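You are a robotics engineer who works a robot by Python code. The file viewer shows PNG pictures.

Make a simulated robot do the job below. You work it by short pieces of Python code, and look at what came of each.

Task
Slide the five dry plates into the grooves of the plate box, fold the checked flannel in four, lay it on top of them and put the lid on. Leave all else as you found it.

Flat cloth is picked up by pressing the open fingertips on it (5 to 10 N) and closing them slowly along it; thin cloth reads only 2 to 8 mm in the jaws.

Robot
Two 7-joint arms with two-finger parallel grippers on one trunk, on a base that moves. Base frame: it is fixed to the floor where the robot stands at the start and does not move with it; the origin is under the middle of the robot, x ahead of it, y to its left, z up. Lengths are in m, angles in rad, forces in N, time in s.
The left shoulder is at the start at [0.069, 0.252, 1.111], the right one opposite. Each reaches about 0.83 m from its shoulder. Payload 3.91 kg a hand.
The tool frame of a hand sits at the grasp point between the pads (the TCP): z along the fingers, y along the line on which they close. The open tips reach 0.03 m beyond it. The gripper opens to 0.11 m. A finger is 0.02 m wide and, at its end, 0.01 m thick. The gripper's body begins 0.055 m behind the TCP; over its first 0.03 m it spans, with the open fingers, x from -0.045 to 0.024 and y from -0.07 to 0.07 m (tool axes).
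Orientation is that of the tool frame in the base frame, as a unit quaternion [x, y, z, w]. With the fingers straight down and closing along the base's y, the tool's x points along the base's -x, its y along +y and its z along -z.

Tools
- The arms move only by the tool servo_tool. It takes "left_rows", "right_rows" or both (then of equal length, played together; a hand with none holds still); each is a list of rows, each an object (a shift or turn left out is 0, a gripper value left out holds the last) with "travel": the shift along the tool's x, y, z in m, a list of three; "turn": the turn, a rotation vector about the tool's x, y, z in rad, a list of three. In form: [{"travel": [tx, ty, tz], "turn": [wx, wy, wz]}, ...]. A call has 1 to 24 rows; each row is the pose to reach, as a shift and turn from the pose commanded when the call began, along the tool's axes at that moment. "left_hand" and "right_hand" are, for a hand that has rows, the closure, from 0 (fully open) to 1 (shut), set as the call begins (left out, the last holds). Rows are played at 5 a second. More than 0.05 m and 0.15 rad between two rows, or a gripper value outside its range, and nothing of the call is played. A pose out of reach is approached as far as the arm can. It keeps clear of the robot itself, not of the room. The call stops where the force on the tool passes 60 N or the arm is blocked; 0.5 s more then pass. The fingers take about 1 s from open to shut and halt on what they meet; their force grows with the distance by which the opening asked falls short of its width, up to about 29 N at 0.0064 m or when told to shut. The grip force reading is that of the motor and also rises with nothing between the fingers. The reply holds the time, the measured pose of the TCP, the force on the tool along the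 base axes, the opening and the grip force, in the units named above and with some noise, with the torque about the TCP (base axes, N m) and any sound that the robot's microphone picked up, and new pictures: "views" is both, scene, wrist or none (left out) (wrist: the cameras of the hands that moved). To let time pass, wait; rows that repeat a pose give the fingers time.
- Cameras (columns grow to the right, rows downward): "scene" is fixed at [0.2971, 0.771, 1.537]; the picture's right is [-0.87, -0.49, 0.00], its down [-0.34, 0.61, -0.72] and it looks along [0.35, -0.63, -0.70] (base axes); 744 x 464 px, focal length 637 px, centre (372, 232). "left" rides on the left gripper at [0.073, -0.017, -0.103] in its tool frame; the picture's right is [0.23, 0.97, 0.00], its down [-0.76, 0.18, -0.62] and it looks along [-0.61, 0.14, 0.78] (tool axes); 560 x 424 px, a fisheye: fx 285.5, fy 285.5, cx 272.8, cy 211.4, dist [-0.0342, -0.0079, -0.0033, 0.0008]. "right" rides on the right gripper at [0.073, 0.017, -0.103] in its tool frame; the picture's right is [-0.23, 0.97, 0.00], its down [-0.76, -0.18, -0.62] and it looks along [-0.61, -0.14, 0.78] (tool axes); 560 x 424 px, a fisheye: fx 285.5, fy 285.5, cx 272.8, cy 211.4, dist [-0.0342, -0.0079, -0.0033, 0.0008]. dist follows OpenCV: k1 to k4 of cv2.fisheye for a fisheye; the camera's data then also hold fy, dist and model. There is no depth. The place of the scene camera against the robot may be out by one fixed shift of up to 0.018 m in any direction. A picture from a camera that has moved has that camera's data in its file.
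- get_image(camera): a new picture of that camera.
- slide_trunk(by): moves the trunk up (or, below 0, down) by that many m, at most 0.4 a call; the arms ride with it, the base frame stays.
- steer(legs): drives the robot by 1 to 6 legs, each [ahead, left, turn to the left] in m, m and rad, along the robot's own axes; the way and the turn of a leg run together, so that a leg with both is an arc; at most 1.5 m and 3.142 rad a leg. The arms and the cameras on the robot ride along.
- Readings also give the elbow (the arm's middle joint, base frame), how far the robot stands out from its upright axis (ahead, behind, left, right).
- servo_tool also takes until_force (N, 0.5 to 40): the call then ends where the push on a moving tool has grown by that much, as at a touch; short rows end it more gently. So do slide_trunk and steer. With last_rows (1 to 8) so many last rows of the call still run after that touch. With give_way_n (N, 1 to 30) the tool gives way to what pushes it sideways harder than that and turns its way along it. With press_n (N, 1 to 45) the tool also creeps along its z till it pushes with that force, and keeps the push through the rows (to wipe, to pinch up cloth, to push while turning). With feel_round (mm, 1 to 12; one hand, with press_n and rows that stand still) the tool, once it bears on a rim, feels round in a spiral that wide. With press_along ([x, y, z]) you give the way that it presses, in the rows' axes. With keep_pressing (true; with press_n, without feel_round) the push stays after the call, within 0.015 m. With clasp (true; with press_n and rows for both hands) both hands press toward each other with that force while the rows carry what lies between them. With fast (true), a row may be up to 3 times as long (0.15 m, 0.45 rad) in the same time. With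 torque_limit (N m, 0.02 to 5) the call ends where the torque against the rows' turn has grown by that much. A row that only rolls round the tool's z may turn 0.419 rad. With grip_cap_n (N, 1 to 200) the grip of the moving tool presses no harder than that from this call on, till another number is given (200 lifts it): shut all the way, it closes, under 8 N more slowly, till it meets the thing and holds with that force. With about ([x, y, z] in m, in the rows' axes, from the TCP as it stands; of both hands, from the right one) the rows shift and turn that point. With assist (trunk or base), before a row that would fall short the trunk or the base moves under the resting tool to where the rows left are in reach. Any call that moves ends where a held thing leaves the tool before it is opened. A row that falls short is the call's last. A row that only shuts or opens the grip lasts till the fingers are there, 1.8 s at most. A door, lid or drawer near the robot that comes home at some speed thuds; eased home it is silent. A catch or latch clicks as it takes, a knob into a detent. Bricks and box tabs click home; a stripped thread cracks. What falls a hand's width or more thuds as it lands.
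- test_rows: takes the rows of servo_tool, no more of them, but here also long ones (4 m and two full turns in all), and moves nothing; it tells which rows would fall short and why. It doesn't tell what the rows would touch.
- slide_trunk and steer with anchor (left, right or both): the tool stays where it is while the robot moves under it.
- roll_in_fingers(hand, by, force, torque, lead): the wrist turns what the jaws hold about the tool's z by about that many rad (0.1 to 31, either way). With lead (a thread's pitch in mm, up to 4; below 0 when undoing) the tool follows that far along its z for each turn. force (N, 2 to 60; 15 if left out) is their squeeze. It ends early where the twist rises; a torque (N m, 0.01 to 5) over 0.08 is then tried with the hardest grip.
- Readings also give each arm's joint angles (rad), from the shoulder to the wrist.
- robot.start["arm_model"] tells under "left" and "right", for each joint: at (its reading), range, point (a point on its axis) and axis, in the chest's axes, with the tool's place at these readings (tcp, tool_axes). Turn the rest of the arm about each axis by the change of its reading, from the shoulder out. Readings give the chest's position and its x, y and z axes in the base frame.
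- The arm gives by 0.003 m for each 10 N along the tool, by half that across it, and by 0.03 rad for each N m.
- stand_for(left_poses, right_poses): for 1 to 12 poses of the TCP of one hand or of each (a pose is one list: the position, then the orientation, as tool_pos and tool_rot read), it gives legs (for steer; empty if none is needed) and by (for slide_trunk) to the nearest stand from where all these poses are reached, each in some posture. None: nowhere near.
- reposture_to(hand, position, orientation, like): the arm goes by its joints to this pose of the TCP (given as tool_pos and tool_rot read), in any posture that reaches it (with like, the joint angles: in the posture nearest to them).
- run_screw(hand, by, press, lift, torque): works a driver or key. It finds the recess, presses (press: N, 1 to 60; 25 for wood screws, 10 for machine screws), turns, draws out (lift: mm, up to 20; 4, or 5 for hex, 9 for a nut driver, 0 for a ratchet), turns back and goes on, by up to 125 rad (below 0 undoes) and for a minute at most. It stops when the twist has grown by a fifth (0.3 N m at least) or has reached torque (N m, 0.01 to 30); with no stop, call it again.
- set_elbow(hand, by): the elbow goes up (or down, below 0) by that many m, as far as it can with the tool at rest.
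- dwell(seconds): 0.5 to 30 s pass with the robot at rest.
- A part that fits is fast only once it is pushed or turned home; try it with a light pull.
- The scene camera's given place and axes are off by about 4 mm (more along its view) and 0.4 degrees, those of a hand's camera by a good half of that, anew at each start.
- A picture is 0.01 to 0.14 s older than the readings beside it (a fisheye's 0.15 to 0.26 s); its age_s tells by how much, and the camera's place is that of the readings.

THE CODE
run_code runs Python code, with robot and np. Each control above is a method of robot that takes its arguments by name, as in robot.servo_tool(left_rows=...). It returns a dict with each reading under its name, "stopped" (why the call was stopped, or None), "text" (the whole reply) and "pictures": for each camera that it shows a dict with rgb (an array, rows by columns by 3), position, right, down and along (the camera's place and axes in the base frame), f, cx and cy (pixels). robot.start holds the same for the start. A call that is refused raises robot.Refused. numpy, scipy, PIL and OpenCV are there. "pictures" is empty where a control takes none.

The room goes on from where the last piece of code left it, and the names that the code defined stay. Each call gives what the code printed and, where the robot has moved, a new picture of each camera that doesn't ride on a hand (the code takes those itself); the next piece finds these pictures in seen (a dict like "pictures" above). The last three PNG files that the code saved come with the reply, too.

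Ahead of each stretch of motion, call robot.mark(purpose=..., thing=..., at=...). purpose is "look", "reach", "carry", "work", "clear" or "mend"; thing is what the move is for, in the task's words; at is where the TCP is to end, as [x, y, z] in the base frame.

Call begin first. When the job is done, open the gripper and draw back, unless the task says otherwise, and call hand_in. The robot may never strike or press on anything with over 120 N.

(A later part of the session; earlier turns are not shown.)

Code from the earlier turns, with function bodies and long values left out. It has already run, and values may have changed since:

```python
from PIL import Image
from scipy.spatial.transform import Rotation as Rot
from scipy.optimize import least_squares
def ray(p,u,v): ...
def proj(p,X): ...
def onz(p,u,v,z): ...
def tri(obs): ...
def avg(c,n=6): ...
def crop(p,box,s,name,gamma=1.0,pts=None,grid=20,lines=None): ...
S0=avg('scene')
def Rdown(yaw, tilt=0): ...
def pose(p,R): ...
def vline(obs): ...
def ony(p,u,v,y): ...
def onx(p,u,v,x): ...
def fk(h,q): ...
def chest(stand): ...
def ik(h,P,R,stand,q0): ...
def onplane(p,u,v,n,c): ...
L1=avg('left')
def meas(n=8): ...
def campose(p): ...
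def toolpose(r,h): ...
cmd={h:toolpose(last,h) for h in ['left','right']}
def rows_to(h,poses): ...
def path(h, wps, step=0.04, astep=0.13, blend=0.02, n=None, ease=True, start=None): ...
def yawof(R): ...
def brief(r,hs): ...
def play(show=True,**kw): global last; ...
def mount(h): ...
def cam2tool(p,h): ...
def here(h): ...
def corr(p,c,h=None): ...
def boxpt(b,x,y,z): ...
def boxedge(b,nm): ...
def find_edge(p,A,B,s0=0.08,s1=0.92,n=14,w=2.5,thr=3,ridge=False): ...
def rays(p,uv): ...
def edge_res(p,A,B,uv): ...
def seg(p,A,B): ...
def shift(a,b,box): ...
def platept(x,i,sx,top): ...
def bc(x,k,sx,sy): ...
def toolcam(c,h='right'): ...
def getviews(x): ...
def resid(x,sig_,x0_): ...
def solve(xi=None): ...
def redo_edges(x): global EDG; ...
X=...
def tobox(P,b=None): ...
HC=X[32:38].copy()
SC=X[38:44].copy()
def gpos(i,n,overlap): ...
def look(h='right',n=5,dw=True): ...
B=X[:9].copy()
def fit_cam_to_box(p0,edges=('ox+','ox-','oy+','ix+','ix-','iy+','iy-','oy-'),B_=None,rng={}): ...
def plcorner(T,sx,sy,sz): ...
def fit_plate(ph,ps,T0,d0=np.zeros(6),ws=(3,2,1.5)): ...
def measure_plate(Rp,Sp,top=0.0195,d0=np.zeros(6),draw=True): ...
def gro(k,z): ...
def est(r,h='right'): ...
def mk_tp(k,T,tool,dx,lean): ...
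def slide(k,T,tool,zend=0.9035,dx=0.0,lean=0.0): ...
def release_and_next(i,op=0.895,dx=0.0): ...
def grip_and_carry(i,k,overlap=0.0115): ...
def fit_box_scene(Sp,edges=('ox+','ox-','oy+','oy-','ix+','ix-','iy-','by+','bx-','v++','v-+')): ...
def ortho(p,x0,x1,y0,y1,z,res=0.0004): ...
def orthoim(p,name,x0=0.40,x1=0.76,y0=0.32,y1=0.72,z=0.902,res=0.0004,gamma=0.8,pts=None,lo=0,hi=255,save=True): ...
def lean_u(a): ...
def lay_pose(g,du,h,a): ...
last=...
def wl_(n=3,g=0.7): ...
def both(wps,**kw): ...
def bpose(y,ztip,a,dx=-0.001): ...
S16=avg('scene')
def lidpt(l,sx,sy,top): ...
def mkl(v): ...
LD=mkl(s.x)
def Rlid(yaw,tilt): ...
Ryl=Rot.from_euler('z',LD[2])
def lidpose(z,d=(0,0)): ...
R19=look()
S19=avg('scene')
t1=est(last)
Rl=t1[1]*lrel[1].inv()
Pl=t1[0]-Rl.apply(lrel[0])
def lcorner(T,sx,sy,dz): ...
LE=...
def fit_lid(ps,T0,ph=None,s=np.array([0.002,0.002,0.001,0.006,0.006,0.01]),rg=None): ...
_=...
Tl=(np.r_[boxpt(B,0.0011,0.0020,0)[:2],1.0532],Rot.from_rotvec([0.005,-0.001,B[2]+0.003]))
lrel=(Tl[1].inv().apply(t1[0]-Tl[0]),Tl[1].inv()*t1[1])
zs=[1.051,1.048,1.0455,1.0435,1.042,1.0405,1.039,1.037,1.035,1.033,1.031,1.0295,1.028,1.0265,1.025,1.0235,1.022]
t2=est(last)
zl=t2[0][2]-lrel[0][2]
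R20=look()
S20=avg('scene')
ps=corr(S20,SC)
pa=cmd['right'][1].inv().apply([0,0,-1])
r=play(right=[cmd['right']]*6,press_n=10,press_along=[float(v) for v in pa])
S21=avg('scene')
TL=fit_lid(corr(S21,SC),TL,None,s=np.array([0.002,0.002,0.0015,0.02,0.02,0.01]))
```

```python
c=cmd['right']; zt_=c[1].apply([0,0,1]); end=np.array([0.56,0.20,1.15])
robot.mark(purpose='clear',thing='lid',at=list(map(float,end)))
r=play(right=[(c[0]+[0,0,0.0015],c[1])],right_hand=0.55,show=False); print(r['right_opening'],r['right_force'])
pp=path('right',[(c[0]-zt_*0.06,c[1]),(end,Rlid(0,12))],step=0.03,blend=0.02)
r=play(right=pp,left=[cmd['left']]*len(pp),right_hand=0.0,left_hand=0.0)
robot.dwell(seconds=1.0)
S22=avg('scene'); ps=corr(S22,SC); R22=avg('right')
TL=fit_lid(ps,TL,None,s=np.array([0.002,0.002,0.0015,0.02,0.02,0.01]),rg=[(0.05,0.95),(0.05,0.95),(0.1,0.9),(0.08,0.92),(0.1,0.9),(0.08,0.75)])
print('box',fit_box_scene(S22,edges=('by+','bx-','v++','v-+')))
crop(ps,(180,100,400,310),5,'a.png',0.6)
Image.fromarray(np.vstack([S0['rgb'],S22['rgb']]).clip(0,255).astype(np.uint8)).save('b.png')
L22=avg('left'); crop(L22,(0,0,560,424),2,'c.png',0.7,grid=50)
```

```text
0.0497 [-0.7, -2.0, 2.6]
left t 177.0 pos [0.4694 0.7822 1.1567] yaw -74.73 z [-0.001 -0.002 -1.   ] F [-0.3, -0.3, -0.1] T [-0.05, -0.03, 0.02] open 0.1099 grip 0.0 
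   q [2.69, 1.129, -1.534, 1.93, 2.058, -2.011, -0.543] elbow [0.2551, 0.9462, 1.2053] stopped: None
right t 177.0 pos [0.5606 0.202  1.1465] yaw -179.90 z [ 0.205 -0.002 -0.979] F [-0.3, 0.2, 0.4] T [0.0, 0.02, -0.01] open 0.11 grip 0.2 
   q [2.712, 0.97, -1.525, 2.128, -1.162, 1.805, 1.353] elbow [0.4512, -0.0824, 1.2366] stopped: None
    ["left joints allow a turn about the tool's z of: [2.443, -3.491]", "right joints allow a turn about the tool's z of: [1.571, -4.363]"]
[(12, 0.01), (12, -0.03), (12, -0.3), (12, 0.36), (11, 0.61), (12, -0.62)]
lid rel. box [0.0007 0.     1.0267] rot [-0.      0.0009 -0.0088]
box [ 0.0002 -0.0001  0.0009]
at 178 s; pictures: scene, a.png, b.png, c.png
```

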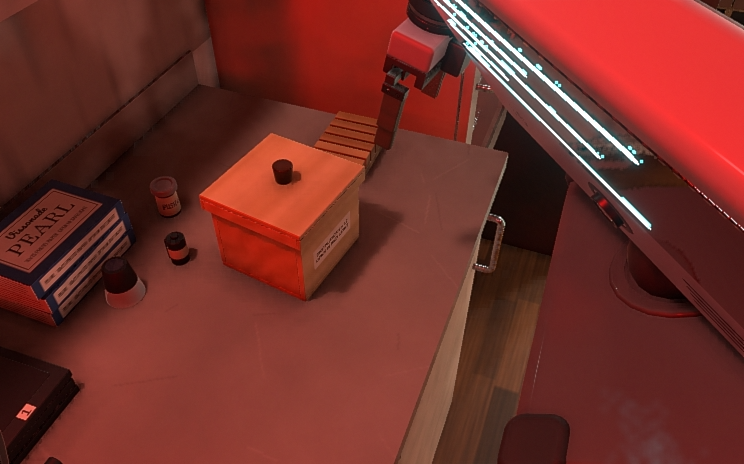

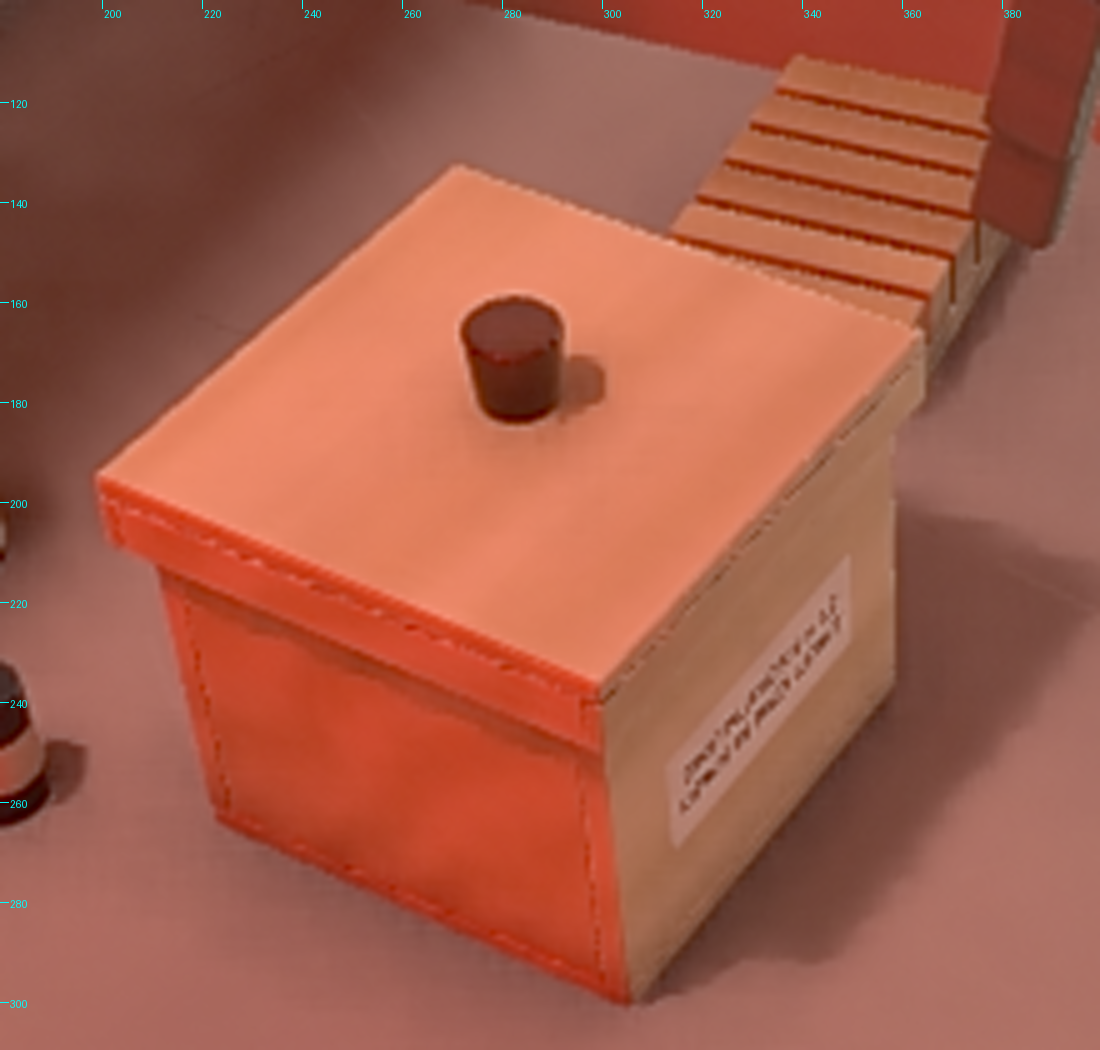

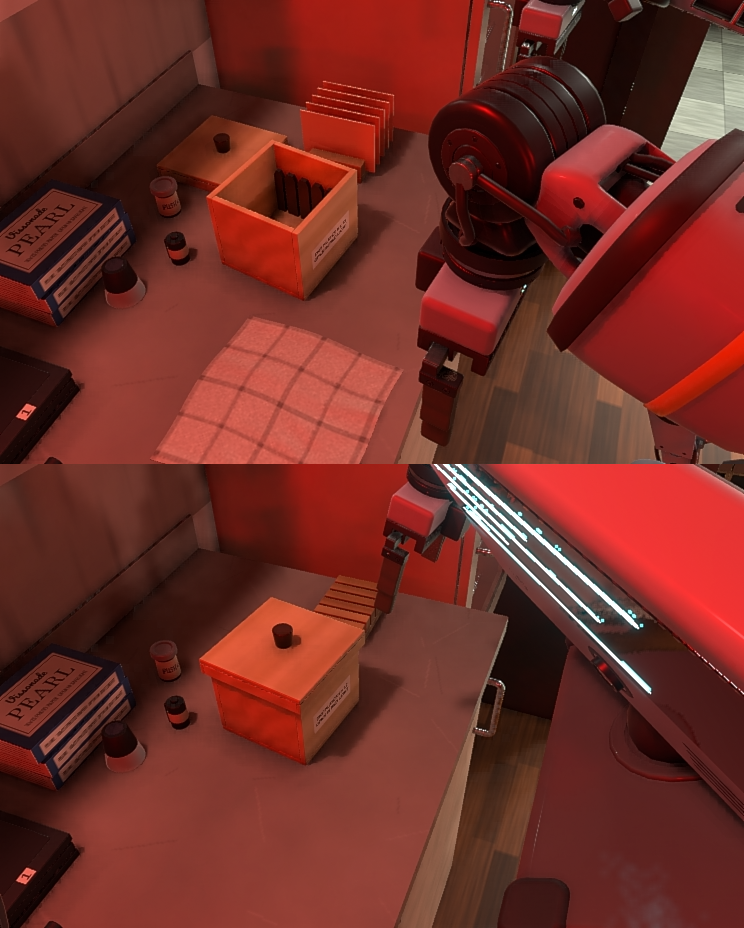

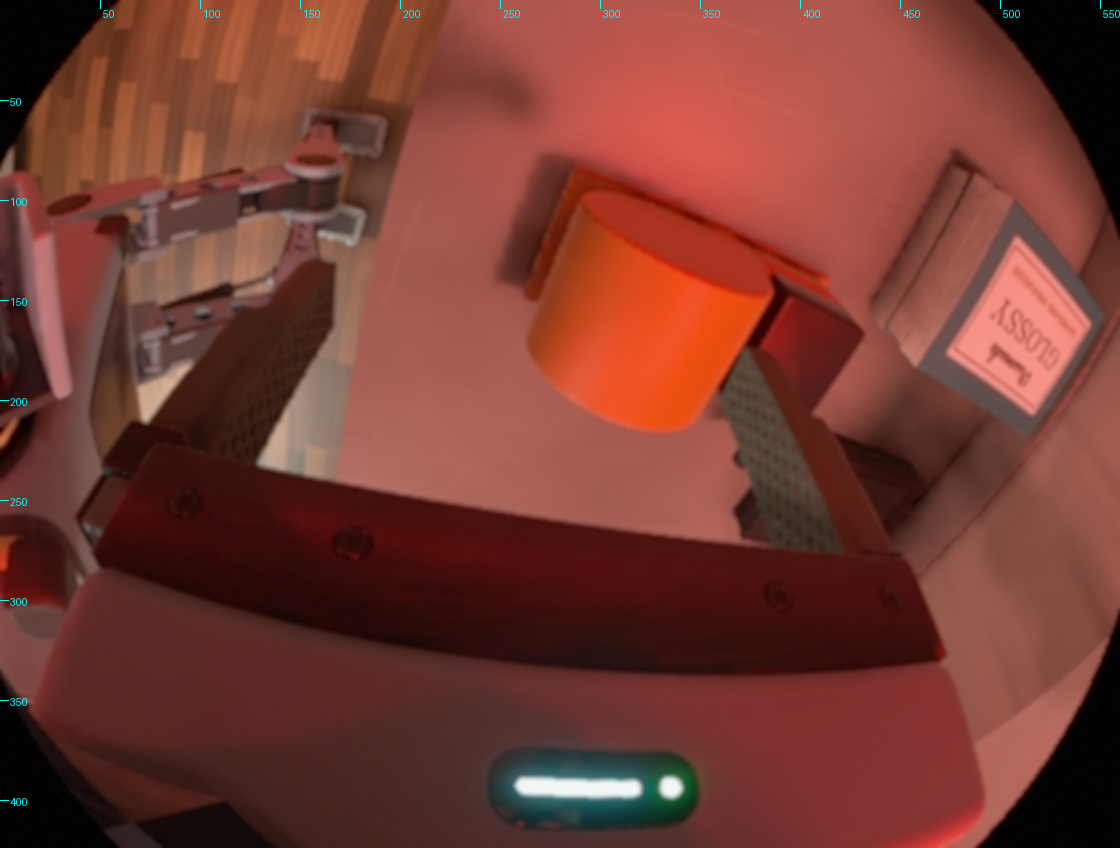

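```python
print(onz(L22,263,148,0.905),onz(L22,288,84,0.912),'before',onz(L1,93,95,0.912),onz(L1,151,99,0.912))
print('box moved in all',B[:3]-X[:3])
```

```text
[0.5039 0.6895 0.905 ] [0.488  0.7868 0.912 ] before [0.503  0.6939 0.912 ] [0.4875 0.7875 0.912 ]
box moved in all [-0.0021  0.0001  0.0044]
at 178 s; pictures: none, as the robot has not moved
```

Request:
hand_in()

```text
Handed in.
```

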